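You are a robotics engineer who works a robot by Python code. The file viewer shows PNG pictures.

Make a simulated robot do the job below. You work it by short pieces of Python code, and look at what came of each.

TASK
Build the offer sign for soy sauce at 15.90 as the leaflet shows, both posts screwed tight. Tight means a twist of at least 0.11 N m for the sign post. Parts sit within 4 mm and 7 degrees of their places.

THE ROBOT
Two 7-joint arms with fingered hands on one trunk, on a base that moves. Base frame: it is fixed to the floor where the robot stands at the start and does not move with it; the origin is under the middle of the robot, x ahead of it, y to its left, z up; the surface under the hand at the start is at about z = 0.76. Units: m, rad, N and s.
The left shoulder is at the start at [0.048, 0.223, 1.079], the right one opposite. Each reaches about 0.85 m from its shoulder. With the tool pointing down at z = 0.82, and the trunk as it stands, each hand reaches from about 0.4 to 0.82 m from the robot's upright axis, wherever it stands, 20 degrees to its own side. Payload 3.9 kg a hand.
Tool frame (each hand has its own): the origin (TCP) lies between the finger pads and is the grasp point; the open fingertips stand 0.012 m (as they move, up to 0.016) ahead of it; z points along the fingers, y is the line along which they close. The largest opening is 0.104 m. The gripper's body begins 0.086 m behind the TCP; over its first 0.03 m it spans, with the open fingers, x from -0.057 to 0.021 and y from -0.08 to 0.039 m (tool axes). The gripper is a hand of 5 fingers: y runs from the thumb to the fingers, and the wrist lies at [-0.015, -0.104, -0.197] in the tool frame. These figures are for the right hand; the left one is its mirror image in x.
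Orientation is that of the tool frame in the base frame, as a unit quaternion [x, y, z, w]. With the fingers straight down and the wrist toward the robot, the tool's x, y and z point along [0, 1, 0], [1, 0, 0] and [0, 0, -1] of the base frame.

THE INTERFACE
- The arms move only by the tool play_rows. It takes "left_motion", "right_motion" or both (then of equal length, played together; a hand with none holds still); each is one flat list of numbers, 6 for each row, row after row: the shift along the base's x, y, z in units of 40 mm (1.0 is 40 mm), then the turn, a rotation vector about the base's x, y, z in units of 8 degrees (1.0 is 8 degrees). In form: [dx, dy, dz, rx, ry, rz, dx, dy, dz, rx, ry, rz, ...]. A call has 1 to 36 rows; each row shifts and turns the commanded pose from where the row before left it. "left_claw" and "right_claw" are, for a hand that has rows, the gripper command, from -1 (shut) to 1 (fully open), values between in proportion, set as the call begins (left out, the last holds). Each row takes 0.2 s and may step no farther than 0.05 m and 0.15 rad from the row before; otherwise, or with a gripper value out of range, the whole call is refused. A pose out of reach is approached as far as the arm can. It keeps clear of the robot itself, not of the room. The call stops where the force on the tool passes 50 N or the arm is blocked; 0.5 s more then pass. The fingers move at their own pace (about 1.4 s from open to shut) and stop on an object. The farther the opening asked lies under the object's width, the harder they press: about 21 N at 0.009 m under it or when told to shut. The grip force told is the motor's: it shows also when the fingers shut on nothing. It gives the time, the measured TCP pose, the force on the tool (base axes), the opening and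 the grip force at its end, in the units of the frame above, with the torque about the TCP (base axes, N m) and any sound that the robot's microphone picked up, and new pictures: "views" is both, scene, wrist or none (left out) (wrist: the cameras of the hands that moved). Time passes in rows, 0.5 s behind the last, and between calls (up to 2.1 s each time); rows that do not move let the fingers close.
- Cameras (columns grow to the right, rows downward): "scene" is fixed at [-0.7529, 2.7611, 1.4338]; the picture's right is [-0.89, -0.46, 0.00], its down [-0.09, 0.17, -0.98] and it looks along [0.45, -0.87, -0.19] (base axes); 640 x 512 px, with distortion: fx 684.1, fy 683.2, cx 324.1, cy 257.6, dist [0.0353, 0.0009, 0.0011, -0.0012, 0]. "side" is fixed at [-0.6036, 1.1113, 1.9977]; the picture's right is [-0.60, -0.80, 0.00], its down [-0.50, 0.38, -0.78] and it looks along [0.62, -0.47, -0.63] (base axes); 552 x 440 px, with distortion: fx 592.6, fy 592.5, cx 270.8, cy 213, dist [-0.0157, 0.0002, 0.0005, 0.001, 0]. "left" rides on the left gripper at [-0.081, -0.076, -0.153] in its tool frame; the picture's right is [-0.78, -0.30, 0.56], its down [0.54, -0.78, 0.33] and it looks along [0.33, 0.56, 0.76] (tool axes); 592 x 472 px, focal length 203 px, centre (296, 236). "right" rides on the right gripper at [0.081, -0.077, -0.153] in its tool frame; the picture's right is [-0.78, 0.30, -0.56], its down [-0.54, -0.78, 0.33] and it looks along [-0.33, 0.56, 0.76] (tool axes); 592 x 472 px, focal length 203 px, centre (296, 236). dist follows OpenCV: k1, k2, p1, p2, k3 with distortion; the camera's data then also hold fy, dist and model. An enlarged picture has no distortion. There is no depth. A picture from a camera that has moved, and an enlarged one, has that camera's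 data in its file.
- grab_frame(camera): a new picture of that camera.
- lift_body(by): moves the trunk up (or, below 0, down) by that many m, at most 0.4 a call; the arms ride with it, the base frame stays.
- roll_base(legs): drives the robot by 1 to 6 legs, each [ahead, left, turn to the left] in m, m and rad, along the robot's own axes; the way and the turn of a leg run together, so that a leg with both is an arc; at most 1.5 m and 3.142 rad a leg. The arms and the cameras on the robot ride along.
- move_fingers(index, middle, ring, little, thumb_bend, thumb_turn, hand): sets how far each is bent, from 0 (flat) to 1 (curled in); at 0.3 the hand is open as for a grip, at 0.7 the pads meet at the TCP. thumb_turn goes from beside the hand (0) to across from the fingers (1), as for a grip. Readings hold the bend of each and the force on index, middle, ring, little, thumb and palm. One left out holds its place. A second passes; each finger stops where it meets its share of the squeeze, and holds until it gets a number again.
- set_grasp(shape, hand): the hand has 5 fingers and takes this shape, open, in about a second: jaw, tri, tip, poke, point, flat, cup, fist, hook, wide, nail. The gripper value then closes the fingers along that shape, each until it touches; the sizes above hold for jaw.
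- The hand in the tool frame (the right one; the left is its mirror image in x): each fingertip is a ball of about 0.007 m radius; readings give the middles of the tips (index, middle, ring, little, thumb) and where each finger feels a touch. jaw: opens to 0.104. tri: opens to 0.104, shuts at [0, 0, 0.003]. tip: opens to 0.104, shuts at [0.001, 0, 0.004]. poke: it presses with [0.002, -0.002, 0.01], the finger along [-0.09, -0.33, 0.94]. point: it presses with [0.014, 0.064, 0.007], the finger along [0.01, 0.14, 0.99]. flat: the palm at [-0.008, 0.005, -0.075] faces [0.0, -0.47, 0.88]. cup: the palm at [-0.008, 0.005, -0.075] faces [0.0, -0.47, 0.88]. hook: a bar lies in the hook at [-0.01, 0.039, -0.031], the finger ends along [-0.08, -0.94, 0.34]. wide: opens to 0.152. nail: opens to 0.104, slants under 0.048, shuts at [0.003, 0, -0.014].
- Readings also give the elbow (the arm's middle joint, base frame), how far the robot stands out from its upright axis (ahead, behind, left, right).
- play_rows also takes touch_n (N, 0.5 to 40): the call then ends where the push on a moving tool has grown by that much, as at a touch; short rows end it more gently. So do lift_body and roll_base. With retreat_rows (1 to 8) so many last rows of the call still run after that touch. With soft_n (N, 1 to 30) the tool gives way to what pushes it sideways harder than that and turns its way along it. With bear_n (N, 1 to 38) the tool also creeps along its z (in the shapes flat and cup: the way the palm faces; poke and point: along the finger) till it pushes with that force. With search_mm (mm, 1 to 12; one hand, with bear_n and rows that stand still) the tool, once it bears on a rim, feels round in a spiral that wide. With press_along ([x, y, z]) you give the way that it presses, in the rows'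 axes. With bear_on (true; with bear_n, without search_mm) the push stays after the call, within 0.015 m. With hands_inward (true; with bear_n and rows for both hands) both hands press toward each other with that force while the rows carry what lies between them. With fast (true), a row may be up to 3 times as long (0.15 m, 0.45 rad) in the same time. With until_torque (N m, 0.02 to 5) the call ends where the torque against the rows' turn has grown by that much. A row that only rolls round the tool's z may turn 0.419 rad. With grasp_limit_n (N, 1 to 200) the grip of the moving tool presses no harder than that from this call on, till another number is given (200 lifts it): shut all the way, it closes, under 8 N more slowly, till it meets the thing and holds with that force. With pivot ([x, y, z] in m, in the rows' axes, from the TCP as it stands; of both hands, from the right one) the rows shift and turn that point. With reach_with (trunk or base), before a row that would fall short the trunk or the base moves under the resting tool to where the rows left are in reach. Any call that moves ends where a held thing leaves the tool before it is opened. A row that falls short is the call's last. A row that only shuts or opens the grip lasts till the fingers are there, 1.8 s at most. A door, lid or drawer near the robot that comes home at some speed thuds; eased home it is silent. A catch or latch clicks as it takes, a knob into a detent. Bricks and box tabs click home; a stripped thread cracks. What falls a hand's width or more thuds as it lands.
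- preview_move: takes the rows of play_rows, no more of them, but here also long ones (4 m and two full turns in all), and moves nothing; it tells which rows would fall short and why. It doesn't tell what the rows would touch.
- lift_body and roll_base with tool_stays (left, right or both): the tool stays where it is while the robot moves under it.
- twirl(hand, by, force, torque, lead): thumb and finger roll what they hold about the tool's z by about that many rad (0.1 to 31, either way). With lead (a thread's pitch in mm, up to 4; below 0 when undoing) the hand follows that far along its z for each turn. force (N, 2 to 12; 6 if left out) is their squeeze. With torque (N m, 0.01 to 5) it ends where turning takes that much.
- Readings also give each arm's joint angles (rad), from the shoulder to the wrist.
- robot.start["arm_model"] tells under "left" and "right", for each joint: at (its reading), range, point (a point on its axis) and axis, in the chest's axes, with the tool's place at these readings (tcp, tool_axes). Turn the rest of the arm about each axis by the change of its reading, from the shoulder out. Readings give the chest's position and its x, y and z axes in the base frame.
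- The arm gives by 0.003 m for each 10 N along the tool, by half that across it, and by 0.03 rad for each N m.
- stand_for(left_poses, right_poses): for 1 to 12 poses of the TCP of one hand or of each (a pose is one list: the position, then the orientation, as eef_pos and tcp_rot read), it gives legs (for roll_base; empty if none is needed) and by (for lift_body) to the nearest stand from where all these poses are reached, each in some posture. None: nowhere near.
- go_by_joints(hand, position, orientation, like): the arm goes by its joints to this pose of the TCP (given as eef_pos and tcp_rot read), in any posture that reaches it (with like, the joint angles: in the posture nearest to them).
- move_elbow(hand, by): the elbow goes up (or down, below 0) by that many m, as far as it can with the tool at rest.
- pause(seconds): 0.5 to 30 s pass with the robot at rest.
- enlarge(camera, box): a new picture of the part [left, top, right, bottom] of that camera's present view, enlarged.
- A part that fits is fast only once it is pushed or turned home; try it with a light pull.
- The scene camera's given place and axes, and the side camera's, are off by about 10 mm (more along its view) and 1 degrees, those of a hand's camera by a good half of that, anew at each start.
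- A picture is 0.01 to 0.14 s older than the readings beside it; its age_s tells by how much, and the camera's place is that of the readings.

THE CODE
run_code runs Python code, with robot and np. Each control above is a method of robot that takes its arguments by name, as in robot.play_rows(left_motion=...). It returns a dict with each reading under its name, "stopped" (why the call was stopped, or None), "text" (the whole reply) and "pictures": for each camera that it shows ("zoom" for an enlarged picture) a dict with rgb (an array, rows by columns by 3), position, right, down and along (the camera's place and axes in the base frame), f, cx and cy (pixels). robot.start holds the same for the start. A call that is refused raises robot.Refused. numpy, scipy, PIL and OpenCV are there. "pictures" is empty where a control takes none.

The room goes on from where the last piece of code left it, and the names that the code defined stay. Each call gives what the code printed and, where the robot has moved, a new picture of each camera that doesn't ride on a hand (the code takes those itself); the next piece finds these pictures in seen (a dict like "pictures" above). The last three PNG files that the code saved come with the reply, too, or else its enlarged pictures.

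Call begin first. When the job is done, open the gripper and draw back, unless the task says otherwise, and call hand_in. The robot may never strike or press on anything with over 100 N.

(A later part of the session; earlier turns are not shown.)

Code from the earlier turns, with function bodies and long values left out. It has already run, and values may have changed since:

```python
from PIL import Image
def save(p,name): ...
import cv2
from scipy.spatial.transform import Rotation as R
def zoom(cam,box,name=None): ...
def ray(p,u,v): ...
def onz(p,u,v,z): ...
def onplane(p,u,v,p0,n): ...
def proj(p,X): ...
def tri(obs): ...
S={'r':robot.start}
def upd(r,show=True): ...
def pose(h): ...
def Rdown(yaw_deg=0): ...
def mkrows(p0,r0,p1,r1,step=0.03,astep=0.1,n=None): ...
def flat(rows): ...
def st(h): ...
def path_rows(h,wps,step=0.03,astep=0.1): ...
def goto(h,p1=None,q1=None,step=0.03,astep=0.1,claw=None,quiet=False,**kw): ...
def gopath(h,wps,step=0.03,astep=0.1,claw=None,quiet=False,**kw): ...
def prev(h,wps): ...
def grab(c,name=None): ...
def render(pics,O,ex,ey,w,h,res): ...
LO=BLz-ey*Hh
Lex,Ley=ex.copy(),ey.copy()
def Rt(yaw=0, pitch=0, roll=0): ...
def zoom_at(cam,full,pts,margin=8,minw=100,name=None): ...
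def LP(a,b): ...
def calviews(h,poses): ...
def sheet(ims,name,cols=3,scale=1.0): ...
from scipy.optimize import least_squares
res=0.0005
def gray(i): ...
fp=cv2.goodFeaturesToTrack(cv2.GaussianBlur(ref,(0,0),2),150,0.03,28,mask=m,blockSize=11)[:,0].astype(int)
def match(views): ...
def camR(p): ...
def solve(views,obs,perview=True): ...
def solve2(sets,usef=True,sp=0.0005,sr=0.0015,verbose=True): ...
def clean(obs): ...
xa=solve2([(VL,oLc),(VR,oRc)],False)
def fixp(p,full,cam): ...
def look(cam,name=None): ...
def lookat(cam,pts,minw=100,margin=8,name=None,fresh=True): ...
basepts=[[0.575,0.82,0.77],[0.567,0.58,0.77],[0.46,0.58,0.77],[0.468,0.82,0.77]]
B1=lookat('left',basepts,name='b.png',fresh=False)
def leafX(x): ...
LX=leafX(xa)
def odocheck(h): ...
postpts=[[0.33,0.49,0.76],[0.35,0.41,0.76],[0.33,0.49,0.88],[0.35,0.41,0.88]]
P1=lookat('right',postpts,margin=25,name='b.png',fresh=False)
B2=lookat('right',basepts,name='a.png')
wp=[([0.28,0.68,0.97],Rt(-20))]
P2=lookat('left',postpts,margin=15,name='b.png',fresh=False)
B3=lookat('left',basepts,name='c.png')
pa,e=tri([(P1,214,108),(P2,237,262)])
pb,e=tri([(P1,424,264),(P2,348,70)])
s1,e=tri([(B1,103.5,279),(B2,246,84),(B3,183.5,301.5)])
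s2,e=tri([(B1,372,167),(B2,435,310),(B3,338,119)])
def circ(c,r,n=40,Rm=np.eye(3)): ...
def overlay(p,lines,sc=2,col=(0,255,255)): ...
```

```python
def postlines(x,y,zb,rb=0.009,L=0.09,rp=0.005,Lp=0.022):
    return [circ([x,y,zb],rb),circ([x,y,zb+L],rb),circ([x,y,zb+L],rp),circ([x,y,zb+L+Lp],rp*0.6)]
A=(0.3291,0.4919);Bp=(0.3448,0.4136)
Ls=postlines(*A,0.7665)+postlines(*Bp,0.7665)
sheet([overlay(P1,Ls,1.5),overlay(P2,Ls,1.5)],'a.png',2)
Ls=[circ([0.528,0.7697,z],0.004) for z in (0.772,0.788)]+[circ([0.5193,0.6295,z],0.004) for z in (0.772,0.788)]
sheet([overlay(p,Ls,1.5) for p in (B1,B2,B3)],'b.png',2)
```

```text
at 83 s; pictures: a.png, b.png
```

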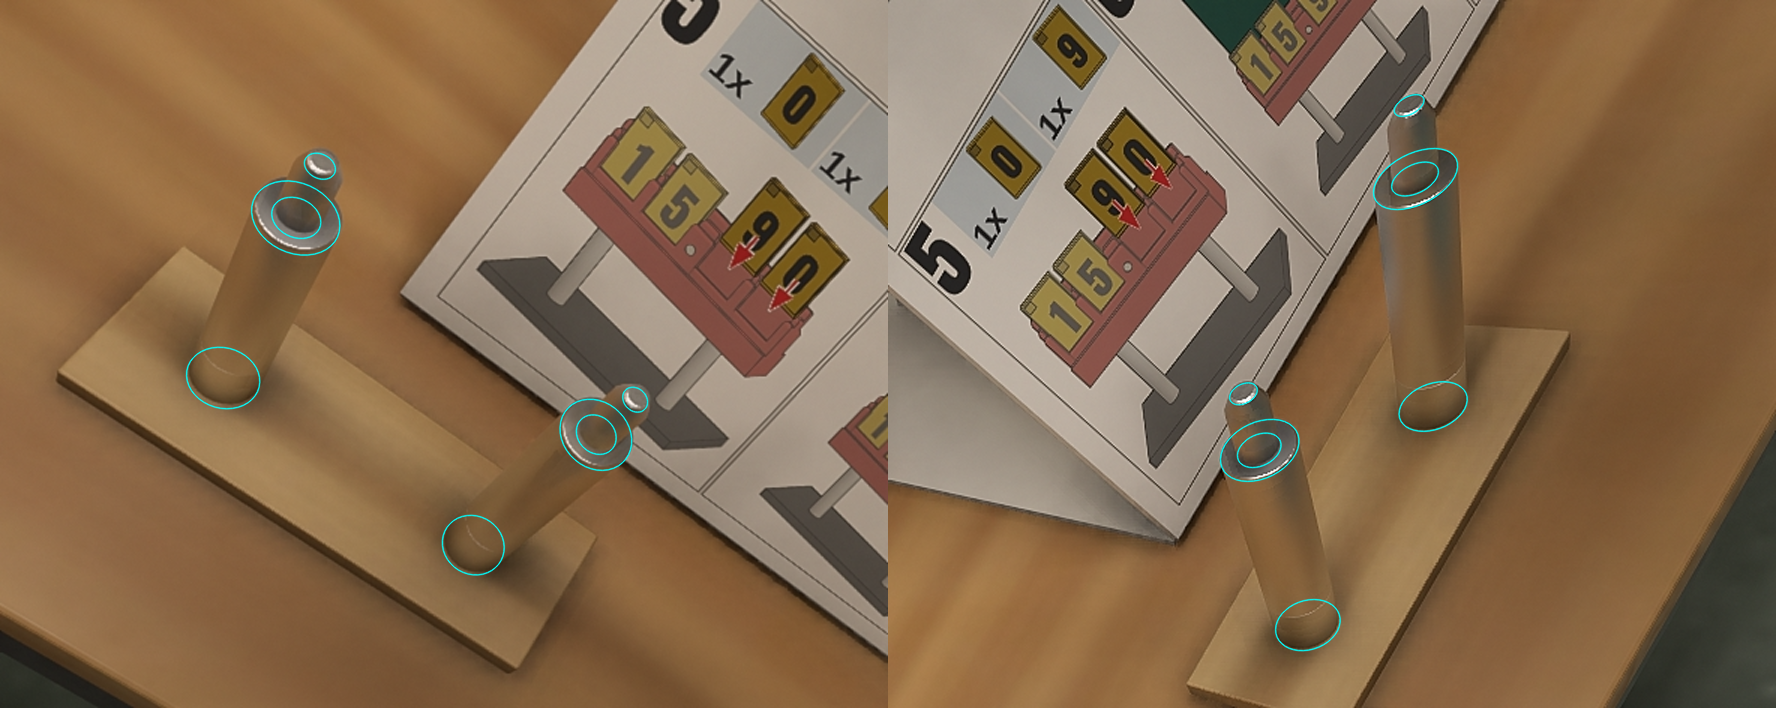

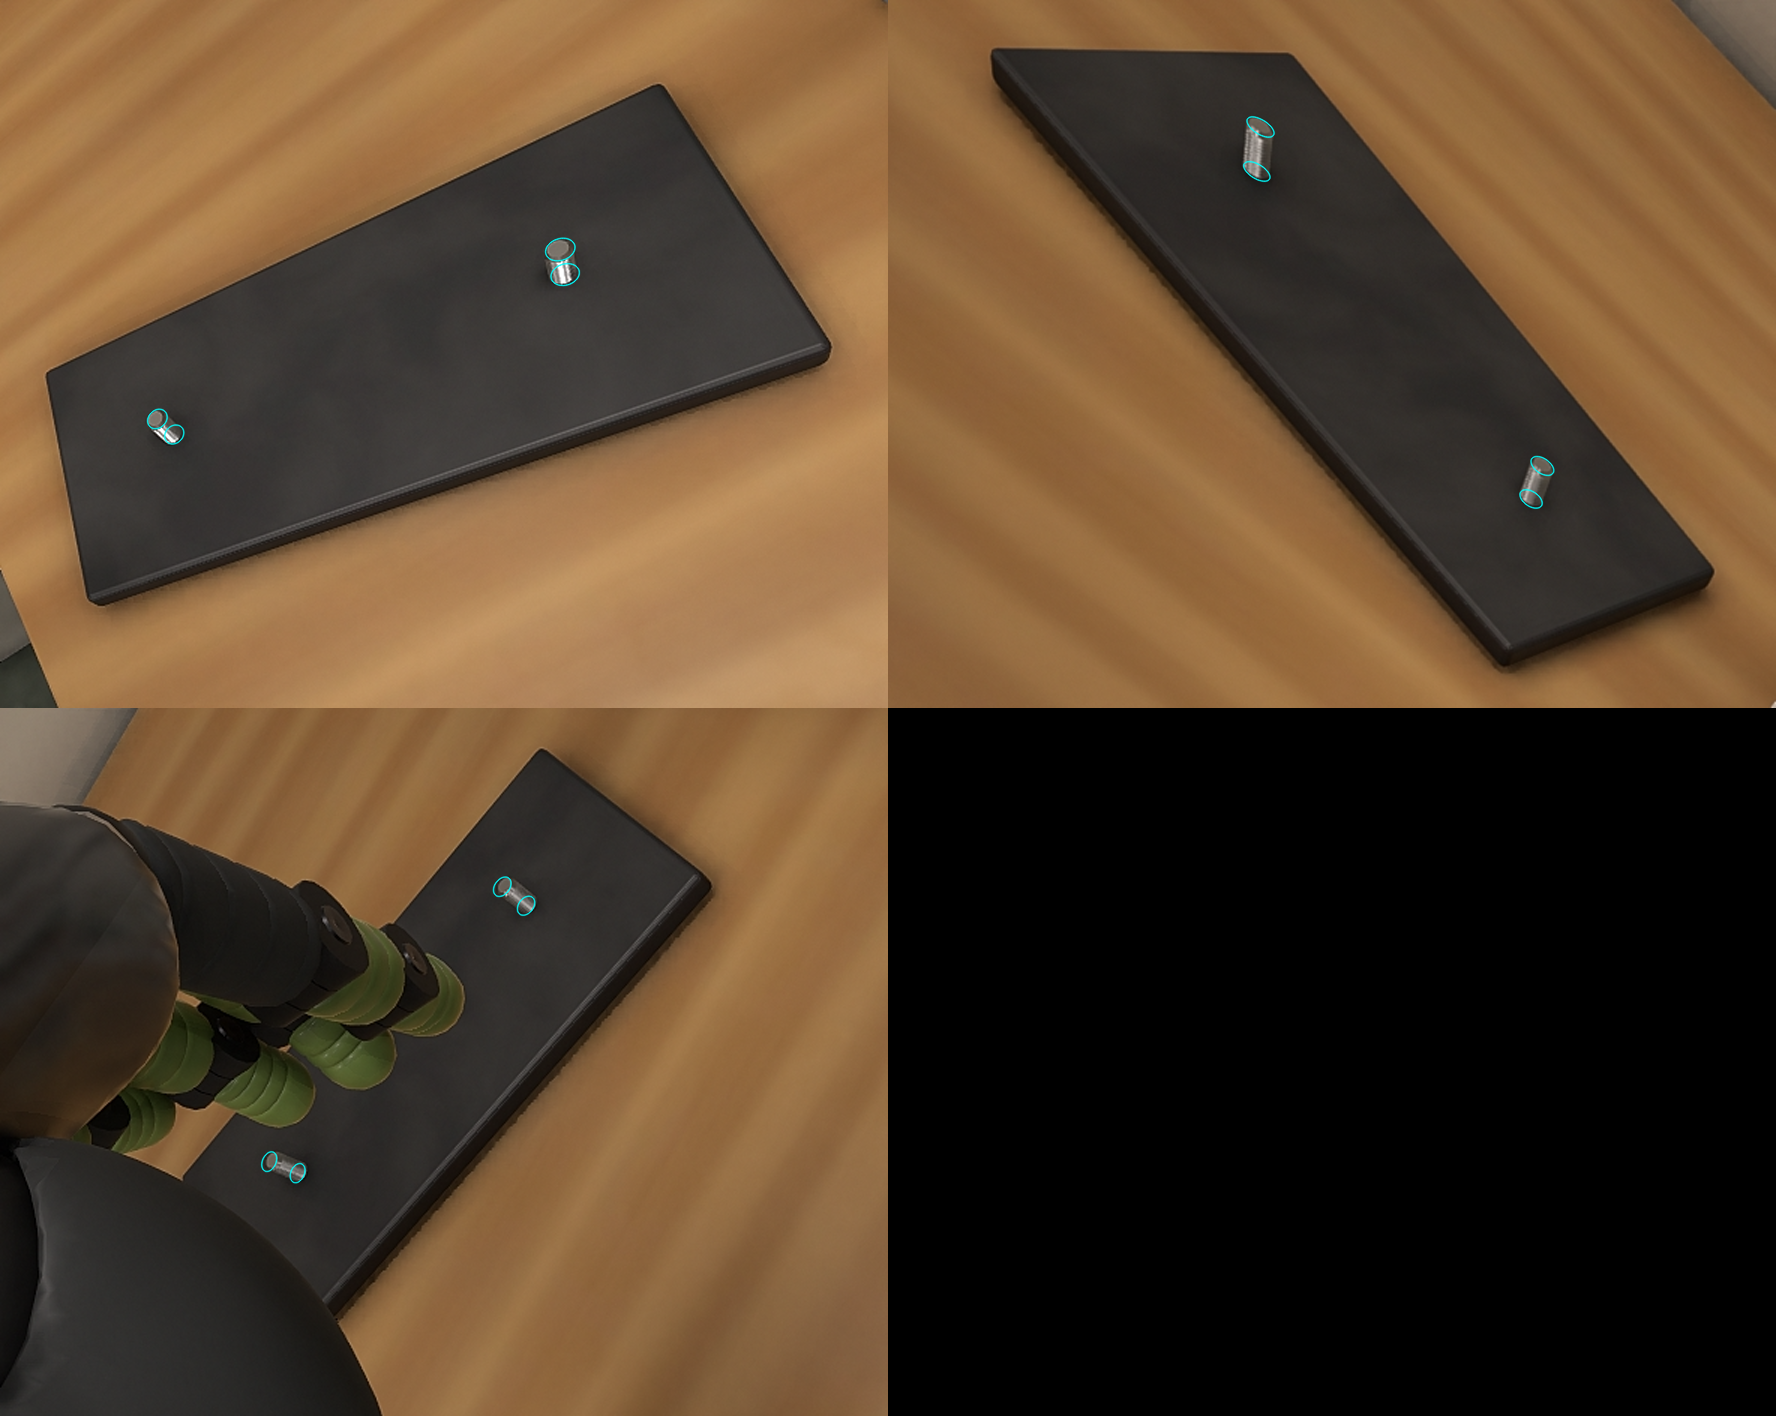

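```python
def fine(h,p1,q1,n=3,tol=0.0006,atol=0.004,**kw):
    for i in range(n):
        p,q=pose(h)
        if np.linalg.norm(p-p1)<tol and (q1*q.inv()).magnitude()<atol: break
        rows=mkrows(p,q,p1,q1,0.01,0.05)+[[0]*6]
        r=upd(robot.play_rows(**{h+'_motion':flat(rows)},**kw))
        if r['stopped']: break
    st(h)
def claw(h,gap,n=3,**kw):
    r=upd(robot.play_rows(**{h+'_motion':[0.]*6*n,h+'_claw':float(np.clip(gap/0.104*2-1,-1,1))},**kw)); st(h); return r
def tips(h):
    p,q=pose(h); return p+q.apply(np.array(S['r'][h+'_fingertips']))
r=upd(robot.set_grasp(shape='tip',hand='right'))
print(r['right_fingertips'],r['right_bend'])
r=claw('right',0.04); print(r['right_fingertips'],r['right_bend'])
studR=np.array([0.5193,0.6295]); studL=np.array([0.528,0.7697])
r=prev('right',[([Bp[0],Bp[1],0.92],Rt(25)),([Bp[0],Bp[1],0.846],Rt(25)),([Bp[0],Bp[1],0.93],Rt(25)),([0.35,0.62,0.99],Rt(25)),([*studR,0.93],Rt(25)),([*studR,0.85],Rt(25))])
goto('left',[0.36,0.92,0.99],Rt(-20))
goto('right',[Bp[0],Bp[1],0.91],Rt(25))
fine('right',np.array([Bp[0],Bp[1],0.91]),Rt(25))
f=look('right','a.png'); z=lookat('right',[[*Bp,0.80],[*Bp,0.92]],minw=160,name='b.png',fresh=False)
```

```text
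[[-0.0002, 0.0585, 0.0017], [-0.009, -0.004, -0.0428], [-0.0246, -0.0066, -0.0515], [-0.0356, -0.009, -0.0553], [-0.0002, -0.0597, 0.0021]] [0.31, 0.9, 0.93, 0.92, 0.33, 0.97]
right pos [0.2789 0.3619 0.9696] z [ 0.001  0.002 -1.   ] y [0.967 0.257 0.002] F [0.3, 0.7, -0.1] M [0.04, -0.02, 0.02] gap 0.0386 gf 0.2 ff [0.0, 0.1, 0.0, 0.0, 0.1, 0.0]
[[0.0003, 0.027, 0.0047], [-0.0088, -0.0043, -0.0466], [-0.0251, -0.0069, -0.055], [-0.0369, -0.0083, -0.0615], [-0.0001, -0.0279, 0.0031]] [0.54, 0.93, 0.95, 0.96, 0.55, 1.0]
every row is in reach
right fingertips at the last pose, as now bent (base frame): [[0.543, 0.641, 0.846], [0.519, 0.62, 0.897], [0.523, 0.604, 0.905], [0.527, 0.593, 0.912], [0.494, 0.618, 0.847]]
left pos [0.3611 0.9207 0.9929] z [ 0.002  0.001 -1.   ] y [ 0.939 -0.344  0.001] F [0.9, -1.0, 0.1] M [-0.01, 0.02, 0.01] gap 0.1036 gf 0.1 ff [0.0, 0.0, 0.0, 0.0, 0.0, 0.0]
right pos [0.3465 0.4145 0.9113] z [-0.002 -0.003 -1.   ] y [ 0.906  0.424 -0.003] F [-0.2, 0.4, -0.3] M [0.0, -0.02, -0.01] gap 0.0386 gf 0.0 ff [0.0, 0.0, 0.1, 0.1, 0.1, 0.1]
right pos [0.3442 0.4135 0.9103] z [ 0.003  0.001 -1.   ] y [0.905 0.425 0.003] F [0.3, -0.2, -0.3] M [0.0, -0.01, 0.01] gap 0.0386 gf 0.0 ff [0.0, 0.0, 0.0, 0.0, 0.0, 0.1]
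at 93 s; pictures: scene, side, a.png, b.png
```

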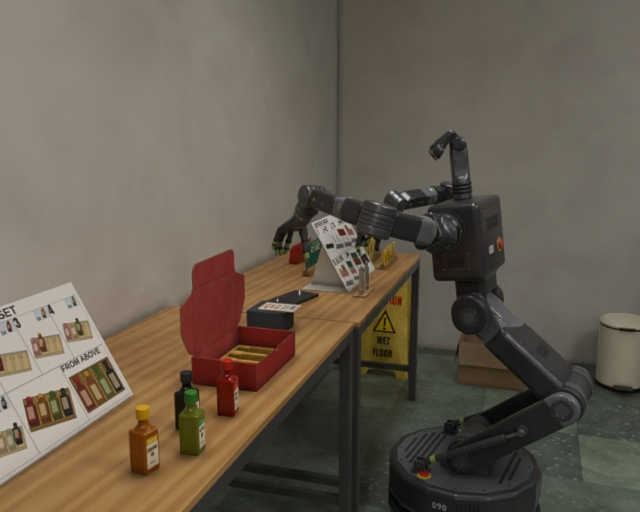

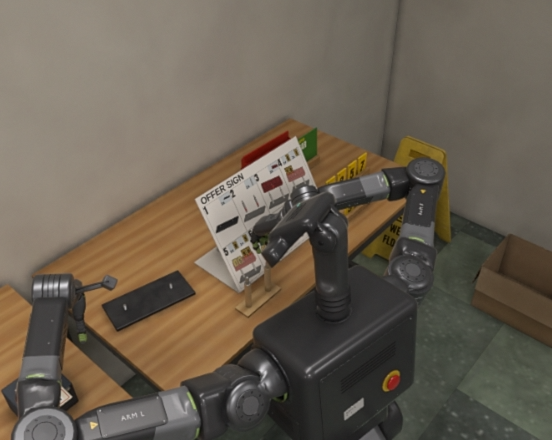

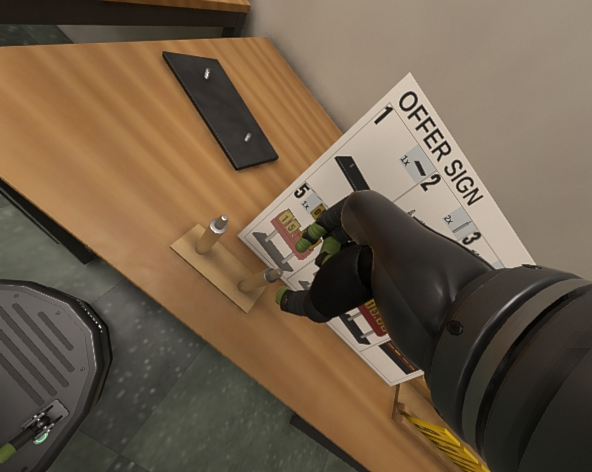

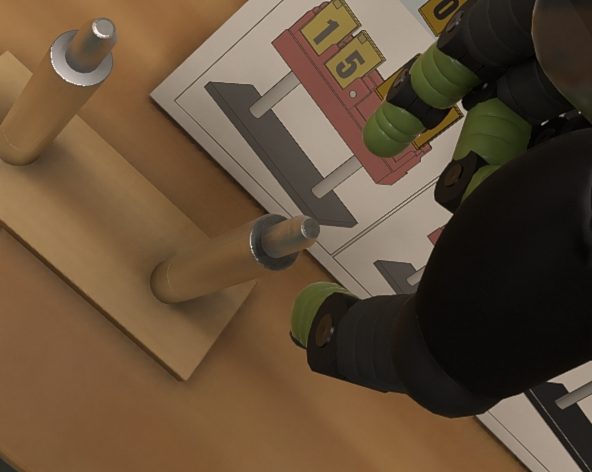

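```python
def sph(p,c,r):
    d=np.array(c)-p['position']; d/=np.linalg.norm(d); a=np.cross(d,[0.3,0.2,1]);a/=np.linalg.norm(a);b=np.cross(d,a)
    return circ(c,r,Rm=np.array([a,b,d]).T)
i1=overlay(z,postlines(*A,0.7665)+postlines(*Bp,0.7665)+[sph(z,t,0.007) for t in tips('right')],1.5)
r=goto('right',[Bp[0],Bp[1],0.8505],Rt(25),step=0.008,touch_n=3)
fine('right',np.array([Bp[0],Bp[1],0.8505]),Rt(25))
z=lookat('right',[[*Bp,0.78],[*Bp,0.9]],minw=120,margin=30)
i2=overlay(z,postlines(*Bp,0.7665)+[sph(z,t,0.007) for t in tips('right')],1.5)
sheet([i1,i2],'a.png',2)
```

```text
right pos [0.3456 0.4135 0.8483] z [ 0.002 -0.001 -1.   ] y [0.91  0.415 0.001] F [0.9, -0.4, 0.7] M [0.01, 0.0, 0.01] gap 0.0386 gf 0.1 ff [0.0, 0.0, 0.0, 0.0, 0.0, 0.0]
right pos [0.3422 0.4123 0.8496] z [-0.004  0.005 -1.   ] y [ 0.906  0.424 -0.002] F [-0.3, -0.2, -0.3] M [0.03, 0.01, -0.04] gap 0.0386 gf 0.1 ff [0.0, 0.1, 0.0, 0.0, 0.0, 0.0]
at 98 s; pictures: scene, side, a.png
```

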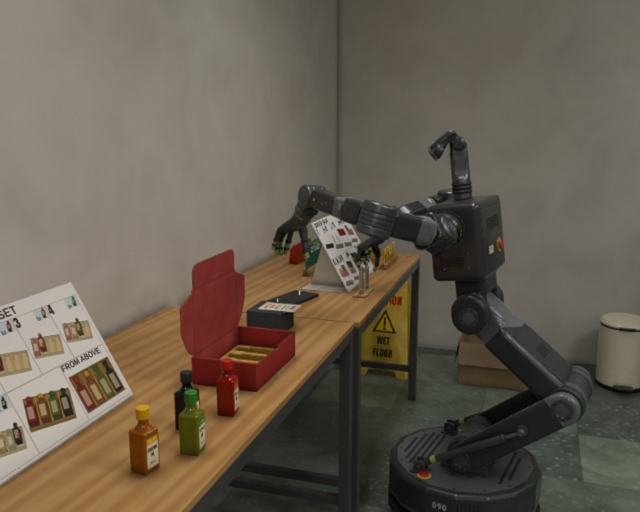

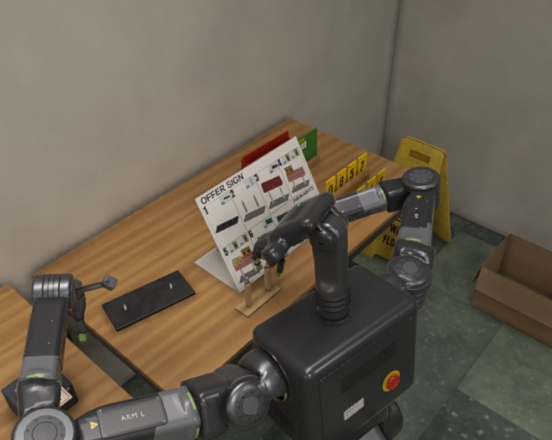

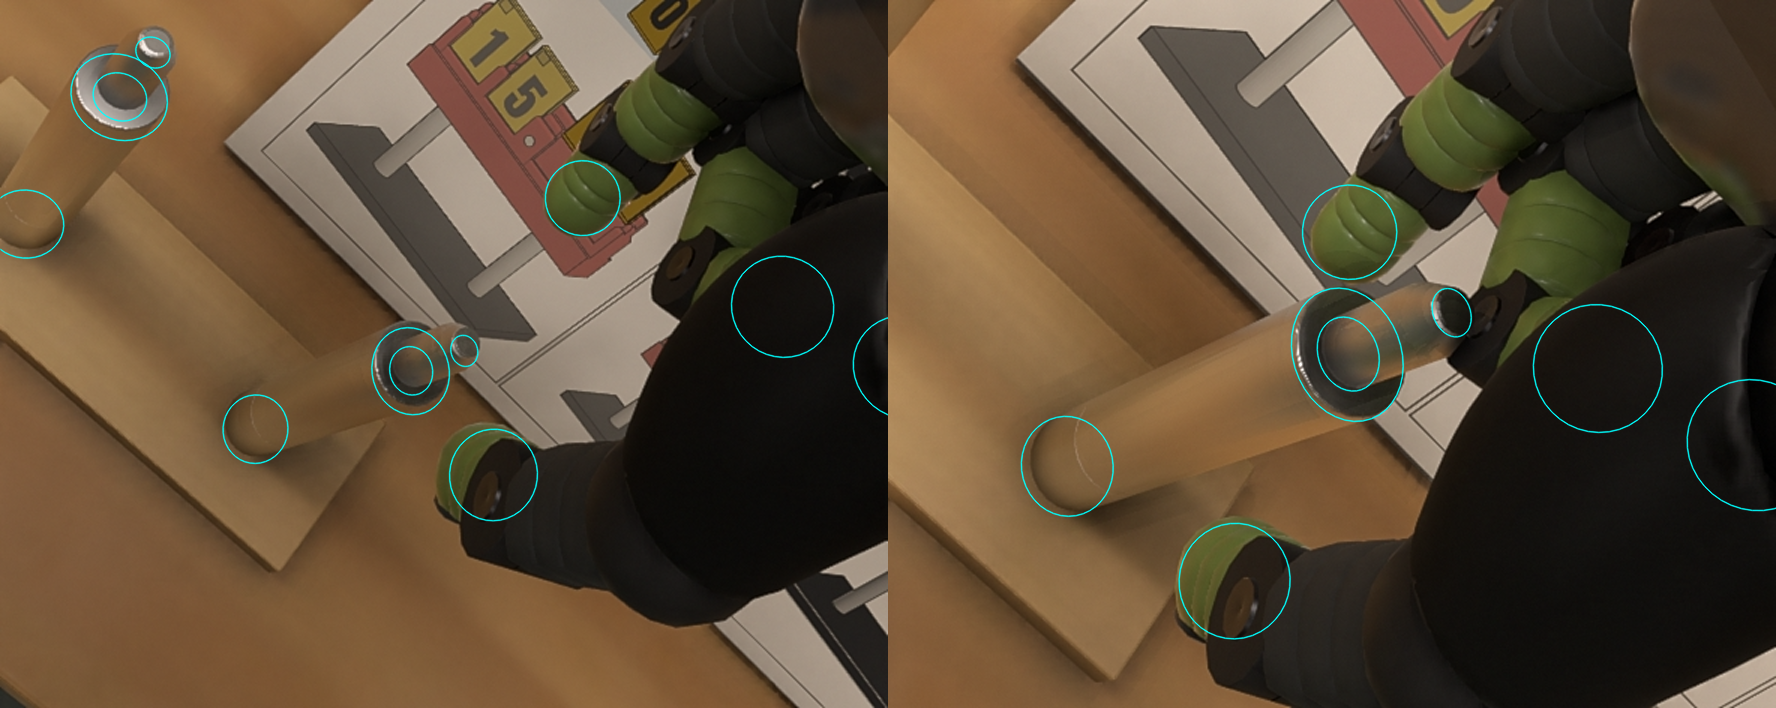

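```python
tgt=np.array([Bp[0],Bp[1],0.8505])
def err(h,t,q1):
    p,q=pose(h); return ((p-t)*1000).round(1),((q*q1.inv()).as_rotvec()*1000).round(1)
for i in range(2):
    upd(robot.pause(seconds=1)); print('pause',err('right',tgt,Rt(25)))
def nudge(h,d,rv=(0,0,0),zeros=1,**kw):
    rows=[list(np.array(d)/0.04)+list(np.array(rv)/np.radians(8))]+[[0]*6]*zeros
    return upd(robot.play_rows(**{h+'_motion':flat(rows)},**kw))
for i in range(3):
    nudge('right',[0,0,0]); print('zero',err('right',tgt,Rt(25)))
for i in range(3):
    p,q=pose('right'); d=(tgt-p)*0.6; nudge('right',d); print('step',(d*1000).round(1),err('right',tgt,Rt(25)))
    upd(robot.pause(seconds=1)); print('pause',err('right',tgt,Rt(25)))
```

```text
pause (array([-2.5, -1.4, -0.9]), array([4.3, 6.7, 1.2]))
pause (array([-2.5, -1.4, -0.9]), array([4.3, 6.7, 1.2]))
zero (array([-2.5, -1.4, -0.9]), array([4.3, 6.7, 1.2]))
zero (array([-2.5, -1.4, -0.9]), array([4.3, 6.7, 1.2]))
zero (array([-2.5, -1.4, -0.9]), array([4.3, 6.7, 1.2]))
step [1.5 0.8 0.5] (array([-0.7, -0.1,  0. ]), array([4.3, 6.7, 1.2]))
pause (array([-0.7,  0. ,  0. ]), array([4.3, 6.7, 1.2]))
step [0.4 0.  0. ] (array([-0.3, -1.3,  0.1]), array([4.3, 6.7, 1.2]))
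pause (array([-0.4, -1.2,  0.1]), array([4.3, 6.7, 1.2]))
step [ 0.2  0.7 -0.1] (array([-0.4, -1.2,  0.1]), array([4.3, 6.7, 1.2]))
pause (array([-0.4, -1.2,  0.1]), array([4.3, 6.7, 1.2]))
at 106 s; pictures: scene, side
```

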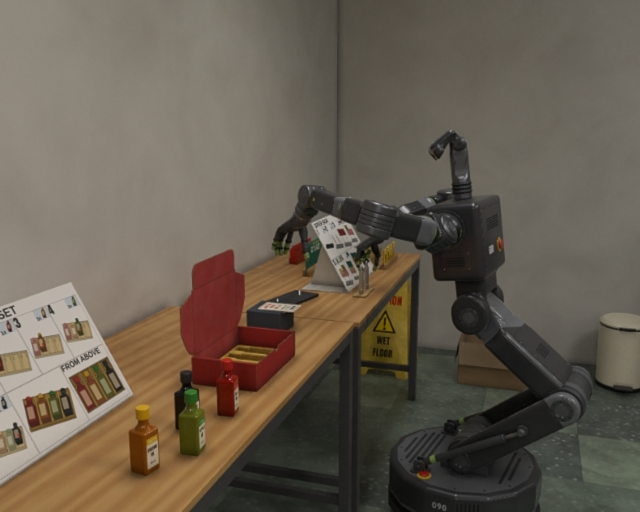

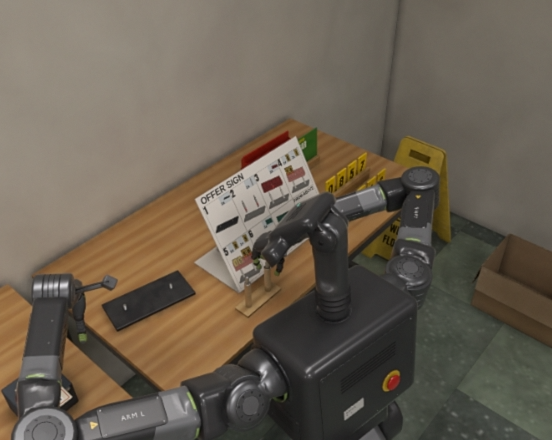

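```python
def fine(h,p1,q1=None,n=7,tol=0.0006,atol=0.008,gain=0.6,axes=(1,1,1),**kw):
    p1=np.array(p1,float)
    for i in range(n):
        p,q=pose(h); d=(p1-p)*np.array(axes); rv=(q1*q.inv()).as_rotvec() if q1 is not None else np.zeros(3)
        if np.linalg.norm(rv)<atol: rv=np.zeros(3)
        if np.linalg.norm(d)<tol and not rv.any(): break
        r=nudge(h,d*gain,rv*gain,**kw)
        if r['stopped']: break
    print('fine',i,err(h,p1,q1 if q1 is not None else pose(h)[1]))
fine('right',tgt,Rt(25),atol=0.01)
r=claw('right',0.0,n=1,grasp_limit_n=12)
r=claw('right',0.0,n=4)
print(r['text'])
z=lookat('right',[[*Bp,0.78],[*Bp,0.9]],minw=120,margin=30)
Image.fromarray(overlay(z,postlines(*Bp,0.7665)+[sph(z,t,0.007) for t in tips('right')[[0,4]]],1.5)).save('a.png')
```

```text
fine 6 (array([ 0. , -0.9,  0.6]), array([4.3, 6.7, 1.2]))
right pos [0.3449 0.4128 0.8508] z [-0.004  0.005 -1.   ] y [ 0.906  0.424 -0.002] F [0.0, -1.0, -0.1] M [-0.01, -0.03, -0.01] gap 0.0123 gf 12.5 ff [11.9, 0.1, 0.0, 0.1, 11.6, 0.1]
right pos [0.3449 0.4128 0.8509] z [-0.004  0.005 -1.   ] y [ 0.906  0.424 -0.002] F [0.1, -0.2, -0.2] M [0.01, -0.03, -0.01] gap 0.0123 gf 11.7 ff [11.9, 0.0, 0.0, 0.0, 11.7, 0.0]
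time_s: 112.7
left_eef_pos: [0.3603, 0.9217, 0.9925]
left_tcp_rot: [0.82, 0.573, 0.0, 0.0]
left_contact_force: [-0.4, -0.5, -0.1]
left_mean force: [-0.12, 0.05, 0.12]
left_moment: [-0.03, 0.0, 0.01]
left_finger_gap: 0.1036
left_finger_force: 0.0
left_shape: jaw
left_bend: [0.3, 0.3, 0.3, 0.3, 0.3, 0.97]
left_finger forces: [0.0, 0.0, 0.0, 0.1, 0.0, 0.1]
left_fingertips: [[-0.0062, 0.0581, 0.003], [0.0106, 0.0597, 0.0042], [0.0274, 0.0599, 0.0003], [0.0428, 0.0566, -0.0184], [0.0, -0.0587, 0.0017]]
left_joint angles: [-0.403, 1.848, 0.744, 1.916, 1.74, -1.025, 0.192]
left_elbow: [-0.0029, 1.1007, 1.1572]
right_eef_pos: [0.3449, 0.4128, 0.8509]
right_tcp_rot: [0.537, 0.844, 0.001, -0.003]
right_contact_force: [0.1, -0.2, -0.2]
right_mean force: [0.23, 0.09, -0.08]
right_moment: [0.01, -0.03, -0.01]
right_finger_gap: 0.0123
right_finger_force: 11.7
right_shape: tip
right_bend: [0.67, 1.0, 1.0, 1.0, 0.62, 1.0]
right_finger forces: [11.9, 0.0, 0.0, 0.0, 11.7, 0.0]
right_fingertips: [[0.0015, 0.0087, 0.0039], [-0.0092, -0.0025, -0.059], [-0.0251, -0.0051, -0.065], [-0.0373, -0.0057, -0.0698], [0.0002, -0.0184, 0.0031]]
right_touch: [[0.0015, 0.0052, 0.0039], -, -, -, [0.0006, -0.0126, 0.0021]]
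right_joint angles: [1.791, 1.005, -1.775, 2.213, -2.131, 1.009, -2.176]
right_elbow: [0.1322, 0.0808, 1.092]
right joints allow a turn about the tool's z of: [5.585, -0.349]
trunk travel left (down, up): [-0.196, 0.195]
robot x, y, heading: [-0.111, 0.5668, 0.015]
stands out: [0.555, 0.416, 0.608, 0.555]
chest position: [-0.1016, 0.5671, 1.0799]
chest axes: [[0.9908, 0.0101, -0.135], [-0.0103, 0.9999, -0.0006], [0.135, 0.002, 0.9908]]
at 113 s; pictures: scene, side, a.png
```

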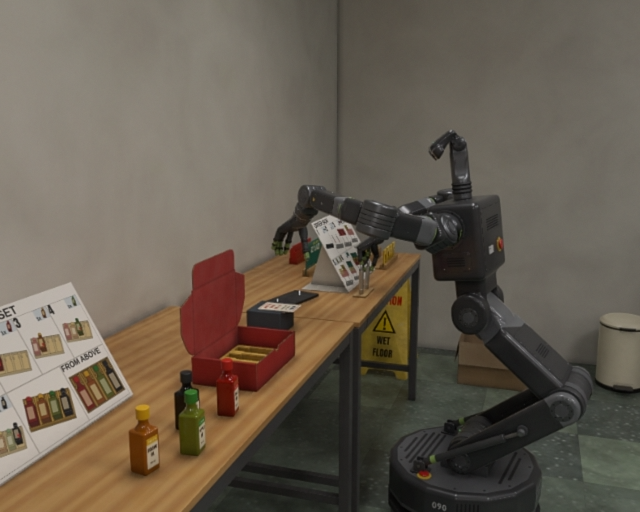

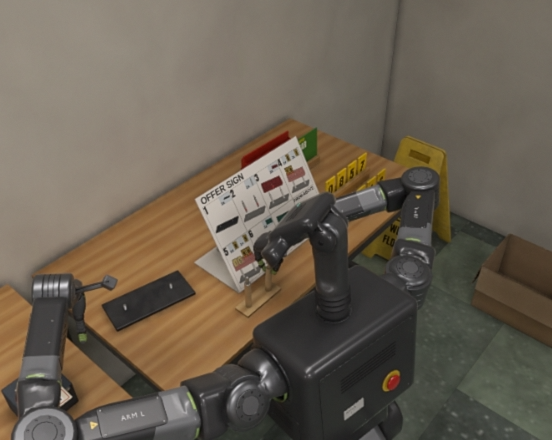

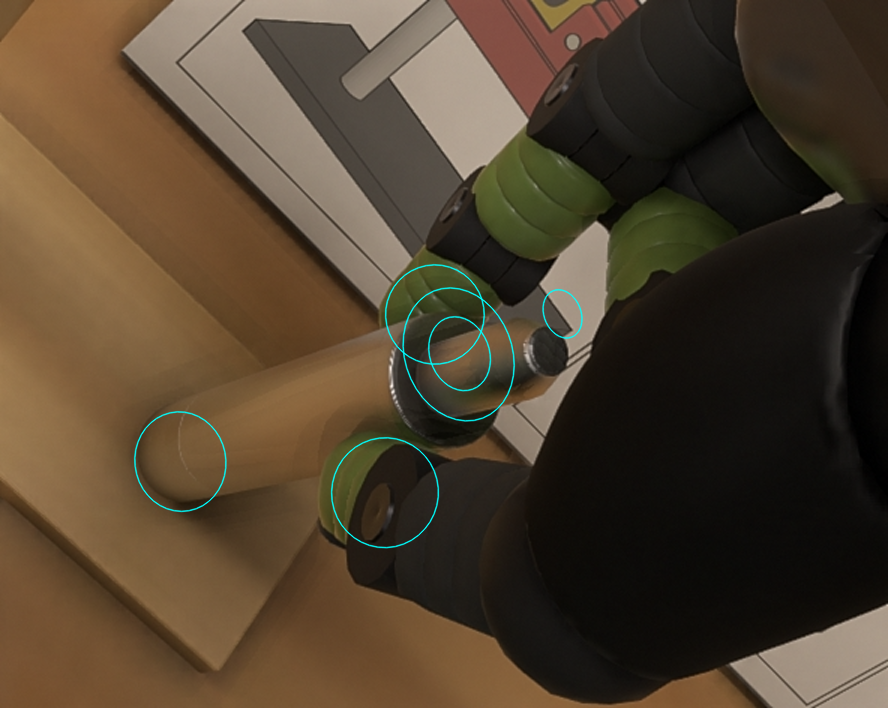

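```python
p,q=pose('right'); ty=q.apply([0,1,0])
nudge('right',ty*0.002); nudge('right',ty*0.002,zeros=3); st('right'); print(S['r']['right_fingertips'],S['r'].get('right_touch'))
goto('left',[0.30,0.70,0.95],Rt(-25))
z=lookat('right',[[*Bp,0.78],[*Bp,0.9]],minw=120,margin=30)
z2=lookat('left',[[*Bp,0.76],[*Bp,0.9]],minw=100,margin=10)
sheet([overlay(k,postlines(*Bp,0.7665),1.5) for k in (z,z2)],'a.png',2)
```

```text
right pos [0.3469 0.4146 0.8503] z [-0.007  0.004 -1.   ] y [ 0.906  0.424 -0.004] F [-0.8, -0.5, 0.6] M [-0.04, -0.01, -0.01] gap 0.0122 gf 11.8 ff [11.6, 0.0, 0.0, 0.0, 11.9, 0.1]
[[0.0014, 0.0102, 0.0038], [-0.0092, -0.0025, -0.059], [-0.0251, -0.0051, -0.065], [-0.0373, -0.0057, -0.0698], [-0.0002, -0.0171, 0.0031]] [[0.0009, 0.0051, 0.004], None, None, None, [-0.0003, -0.0122, 0.002]]
left pos [0.3009 0.7008 0.9491] z [ 0.002  0.001 -1.   ] y [ 0.906 -0.423  0.001] F [0.0, -0.1, 0.1] M [0.01, 0.01, 0.0] gap 0.1036 gf 0.1 ff [0.0, 0.0, 0.0, 0.0, 0.1, 0.1]
at 117 s; pictures: scene, side, a.png
```

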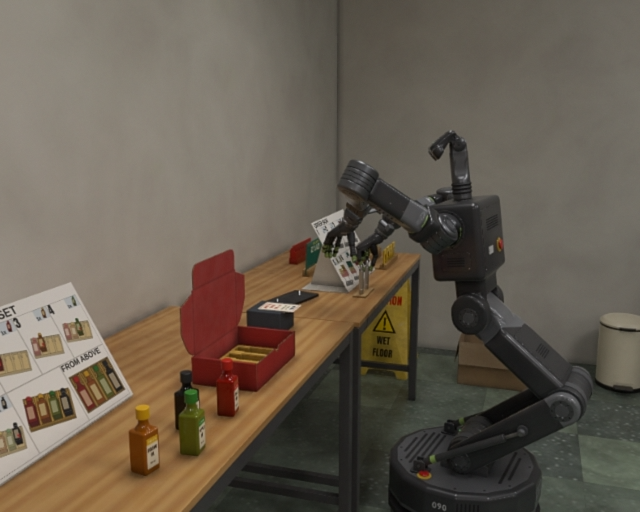

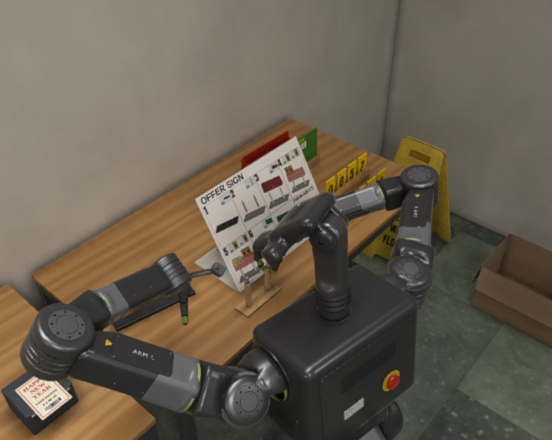

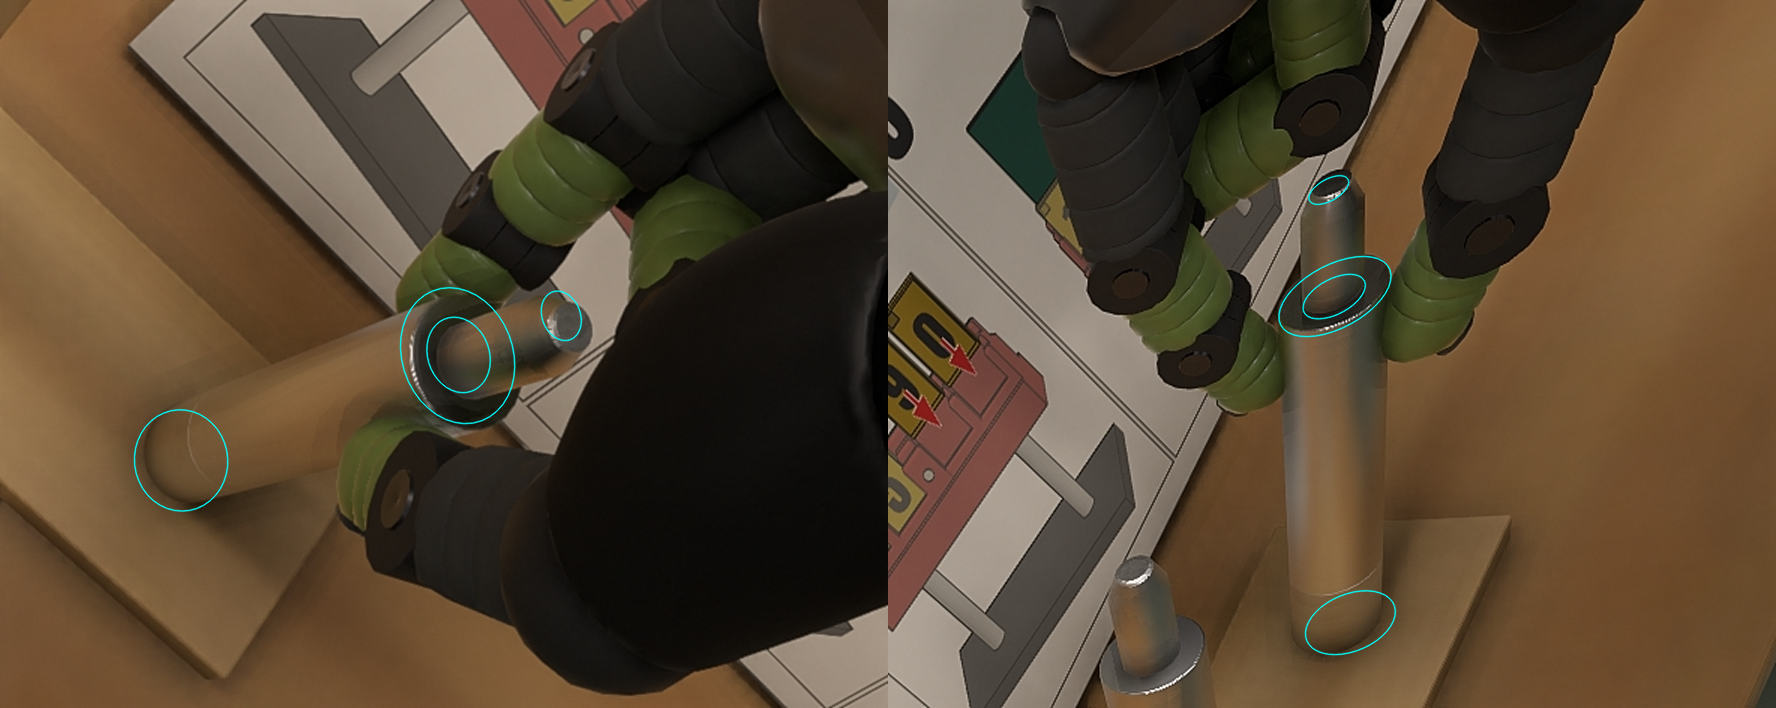

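```python
p,q=pose('right')
r=goto('right',p+[-0.001,0,0.02],None,step=0.004,touch_n=5)
r=goto('right',p+[-0.001,0,0.06],None,step=0.01,touch_n=5)
r=upd(robot.pause(seconds=1)); print(r['right_mean force'],r['right_fingertips'],r.get('right_touch'))
p,q=pose('right')
z=lookat('right',[p+[0,0,-0.09],p+[0,0,0.04]],minw=100,margin=20)
z2=lookat('left',[p+[0,0,-0.09],p+[0,0,0.04]],minw=100,margin=10)
sheet([overlay(k,[],1.5) for k in (z,z2)],'a.png',2)
```

```text
right pos [0.3472 0.4142 0.8695] z [-0.004  0.005 -1.   ] y [ 0.906  0.424 -0.002] F [0.1, -0.7, -1.0] M [0.03, -0.02, 0.02] gap 0.0123 gf 11.9 ff [11.8, 0.1, 0.1, 0.0, 11.7, 0.0]
right pos [0.345  0.4154 0.9099] z [-0.004  0.005 -1.   ] y [ 0.906  0.424 -0.002] F [0.6, -0.2, -0.4] M [0.0, 0.0, 0.0] gap 0.0117 gf 12.0 ff [11.3, 0.0, 0.0, 0.0, 11.3, 0.0]
[0.36, 0.03, -0.8] [[0.0011, 0.0096, 0.0037], [-0.0092, -0.0025, -0.059], [-0.0247, -0.0039, -0.0653], [-0.0373, -0.0057, -0.0698], [0.0005, -0.0172, 0.0035]] [[0.0009, 0.0066, 0.0038], None, None, None, [-0.0001, -0.0117, 0.002]]
at 122 s; pictures: scene, side, a.png
```

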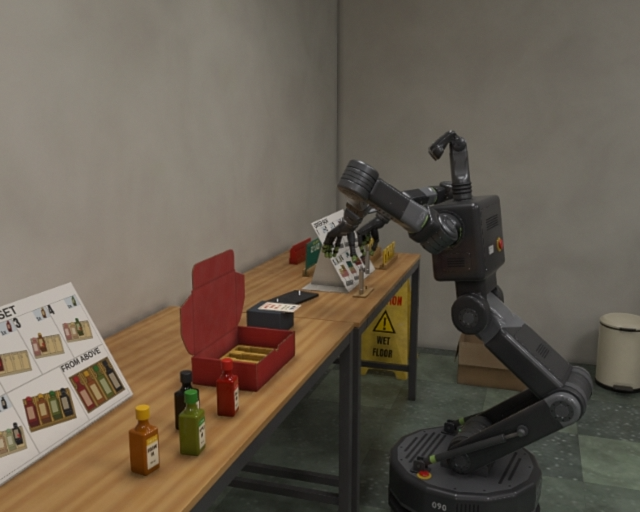

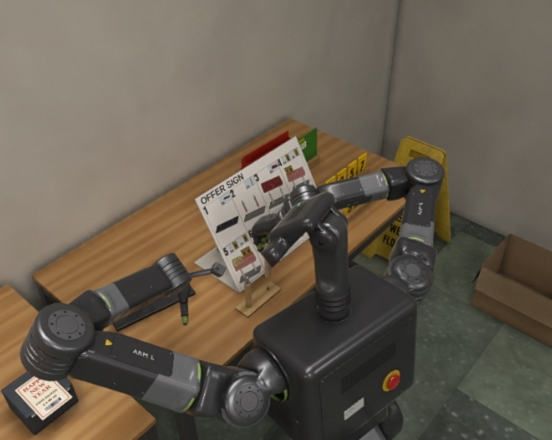

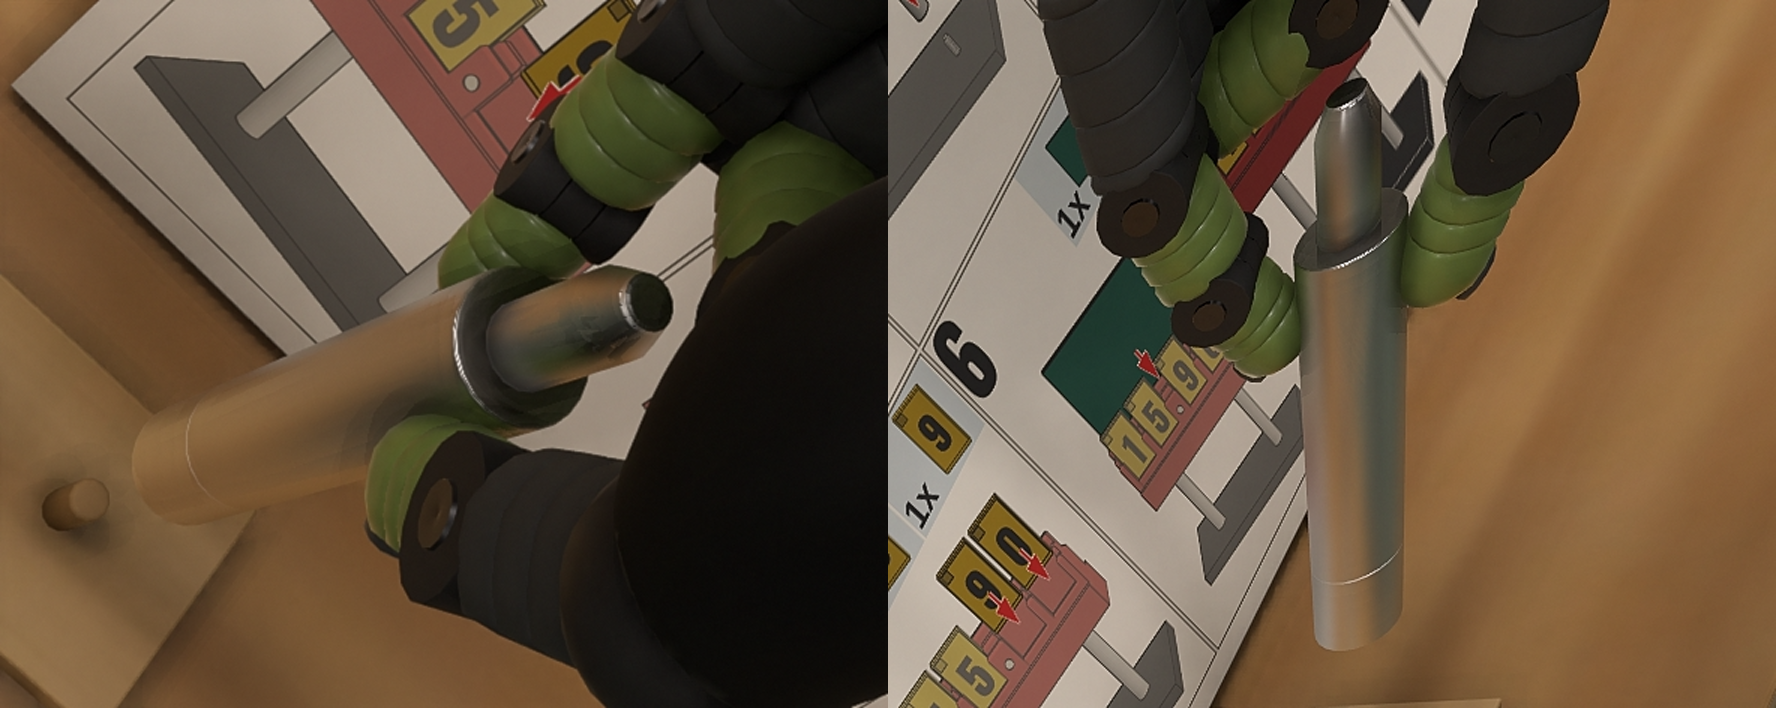

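```python
def fitpost(obs,x0):
    # obs: (pic, kind, u, v); x: foot centre xyz, tilt ax, ay
    def f(x):
        c=x[:3]; a=np.array([x[3],x[4],1.]); a/=np.linalg.norm(a); out=[]
        for p,kind,u,v in obs:
            o,d=ray(p,u,v)
            if kind=='tip':
                X=c+a*0.1125; out+=list(np.cross(X-o,d))
            elif kind in('sil','pin'):
                n=np.cross(d,a); n/=np.linalg.norm(n); out.append(abs((c-o)@n)-(0.009 if kind=='sil' else 0.005))
            elif kind in('rim','sh'):
                cc=c+a*(0 if kind=='rim' else 0.09)
                X=o+d*((cc-o)@a)/(d@a); out.append((np.linalg.norm(X-cc)-0.009)*abs(d@a))
        return np.array(out)*1000
    s=least_squares(f,x0,x_scale=0.001,loss='soft_l1',f_scale=0.3)
    print('res mm',s.fun.round(2)); a=np.array([s.x[3],s.x[4],1.]); return s.x[:3],a/np.linalg.norm(a)
def O(p,kind,pts,dx=0,dy=0,sc=1.5): return [(p,kind,(u-dx+0.5)/sc-0.5,(v-dy+0.5)/sc-0.5) for u,v in pts]
def postl(c,a):
    Rm=R.align_vectors([a],[[0,0,1]])[0].as_matrix()
    return [circ(c,0.009,Rm=Rm),circ(c+a*0.09,0.009,Rm=Rm),circ(c+a*0.09,0.005,Rm=Rm),circ(c+a*0.1125,0.003,Rm=Rm)]
obs=O(z,'tip',[(648,303)])+O(z,'sil',[(160,412),(300,349),(420,299),(200,523),(300,493),(350,478)])+O(z,'rim',[(133,465),(142,432),(150,505)])
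obs+=O(z2,'tip',[(1346,93)],888)+O(z2,'sil',[(1297,300),(1304,430),(1311,580),(1406,330),(1404,450),(1402,600)],888)+O(z2,'rim',[(1340,651),(1370,643),(1395,625)],888)
c,a=fitpost(obs,[*(p-[0,0,0.085]),0,0])
p,q=pose('right'); cT,aT=q.inv().apply(c-p),q.inv().apply(a)
print(c,a,'tool',cT,aT)
sheet([overlay(k,postl(c,a),1.5) for k in (z,z2)],'a.png',2)
```

```text
res mm [-0.06  0.12 -0.09 -0.4   0.09 -0.03  0.1  -0.2  -0.33  0.2  -0.11  0.14 -0.07 -0.1   0.08 -0.23 -0.18  0.1  -0.12 -0.16 -0.13  0.01 -0.1   0.06]
[0.3438 0.4147 0.8275] [-0.0181 -0.0031  0.9998] tool [-0.0003 -0.0012  0.082 ] [ 0.0116 -0.022  -0.9997]
at 122 s; pictures: a.png
```

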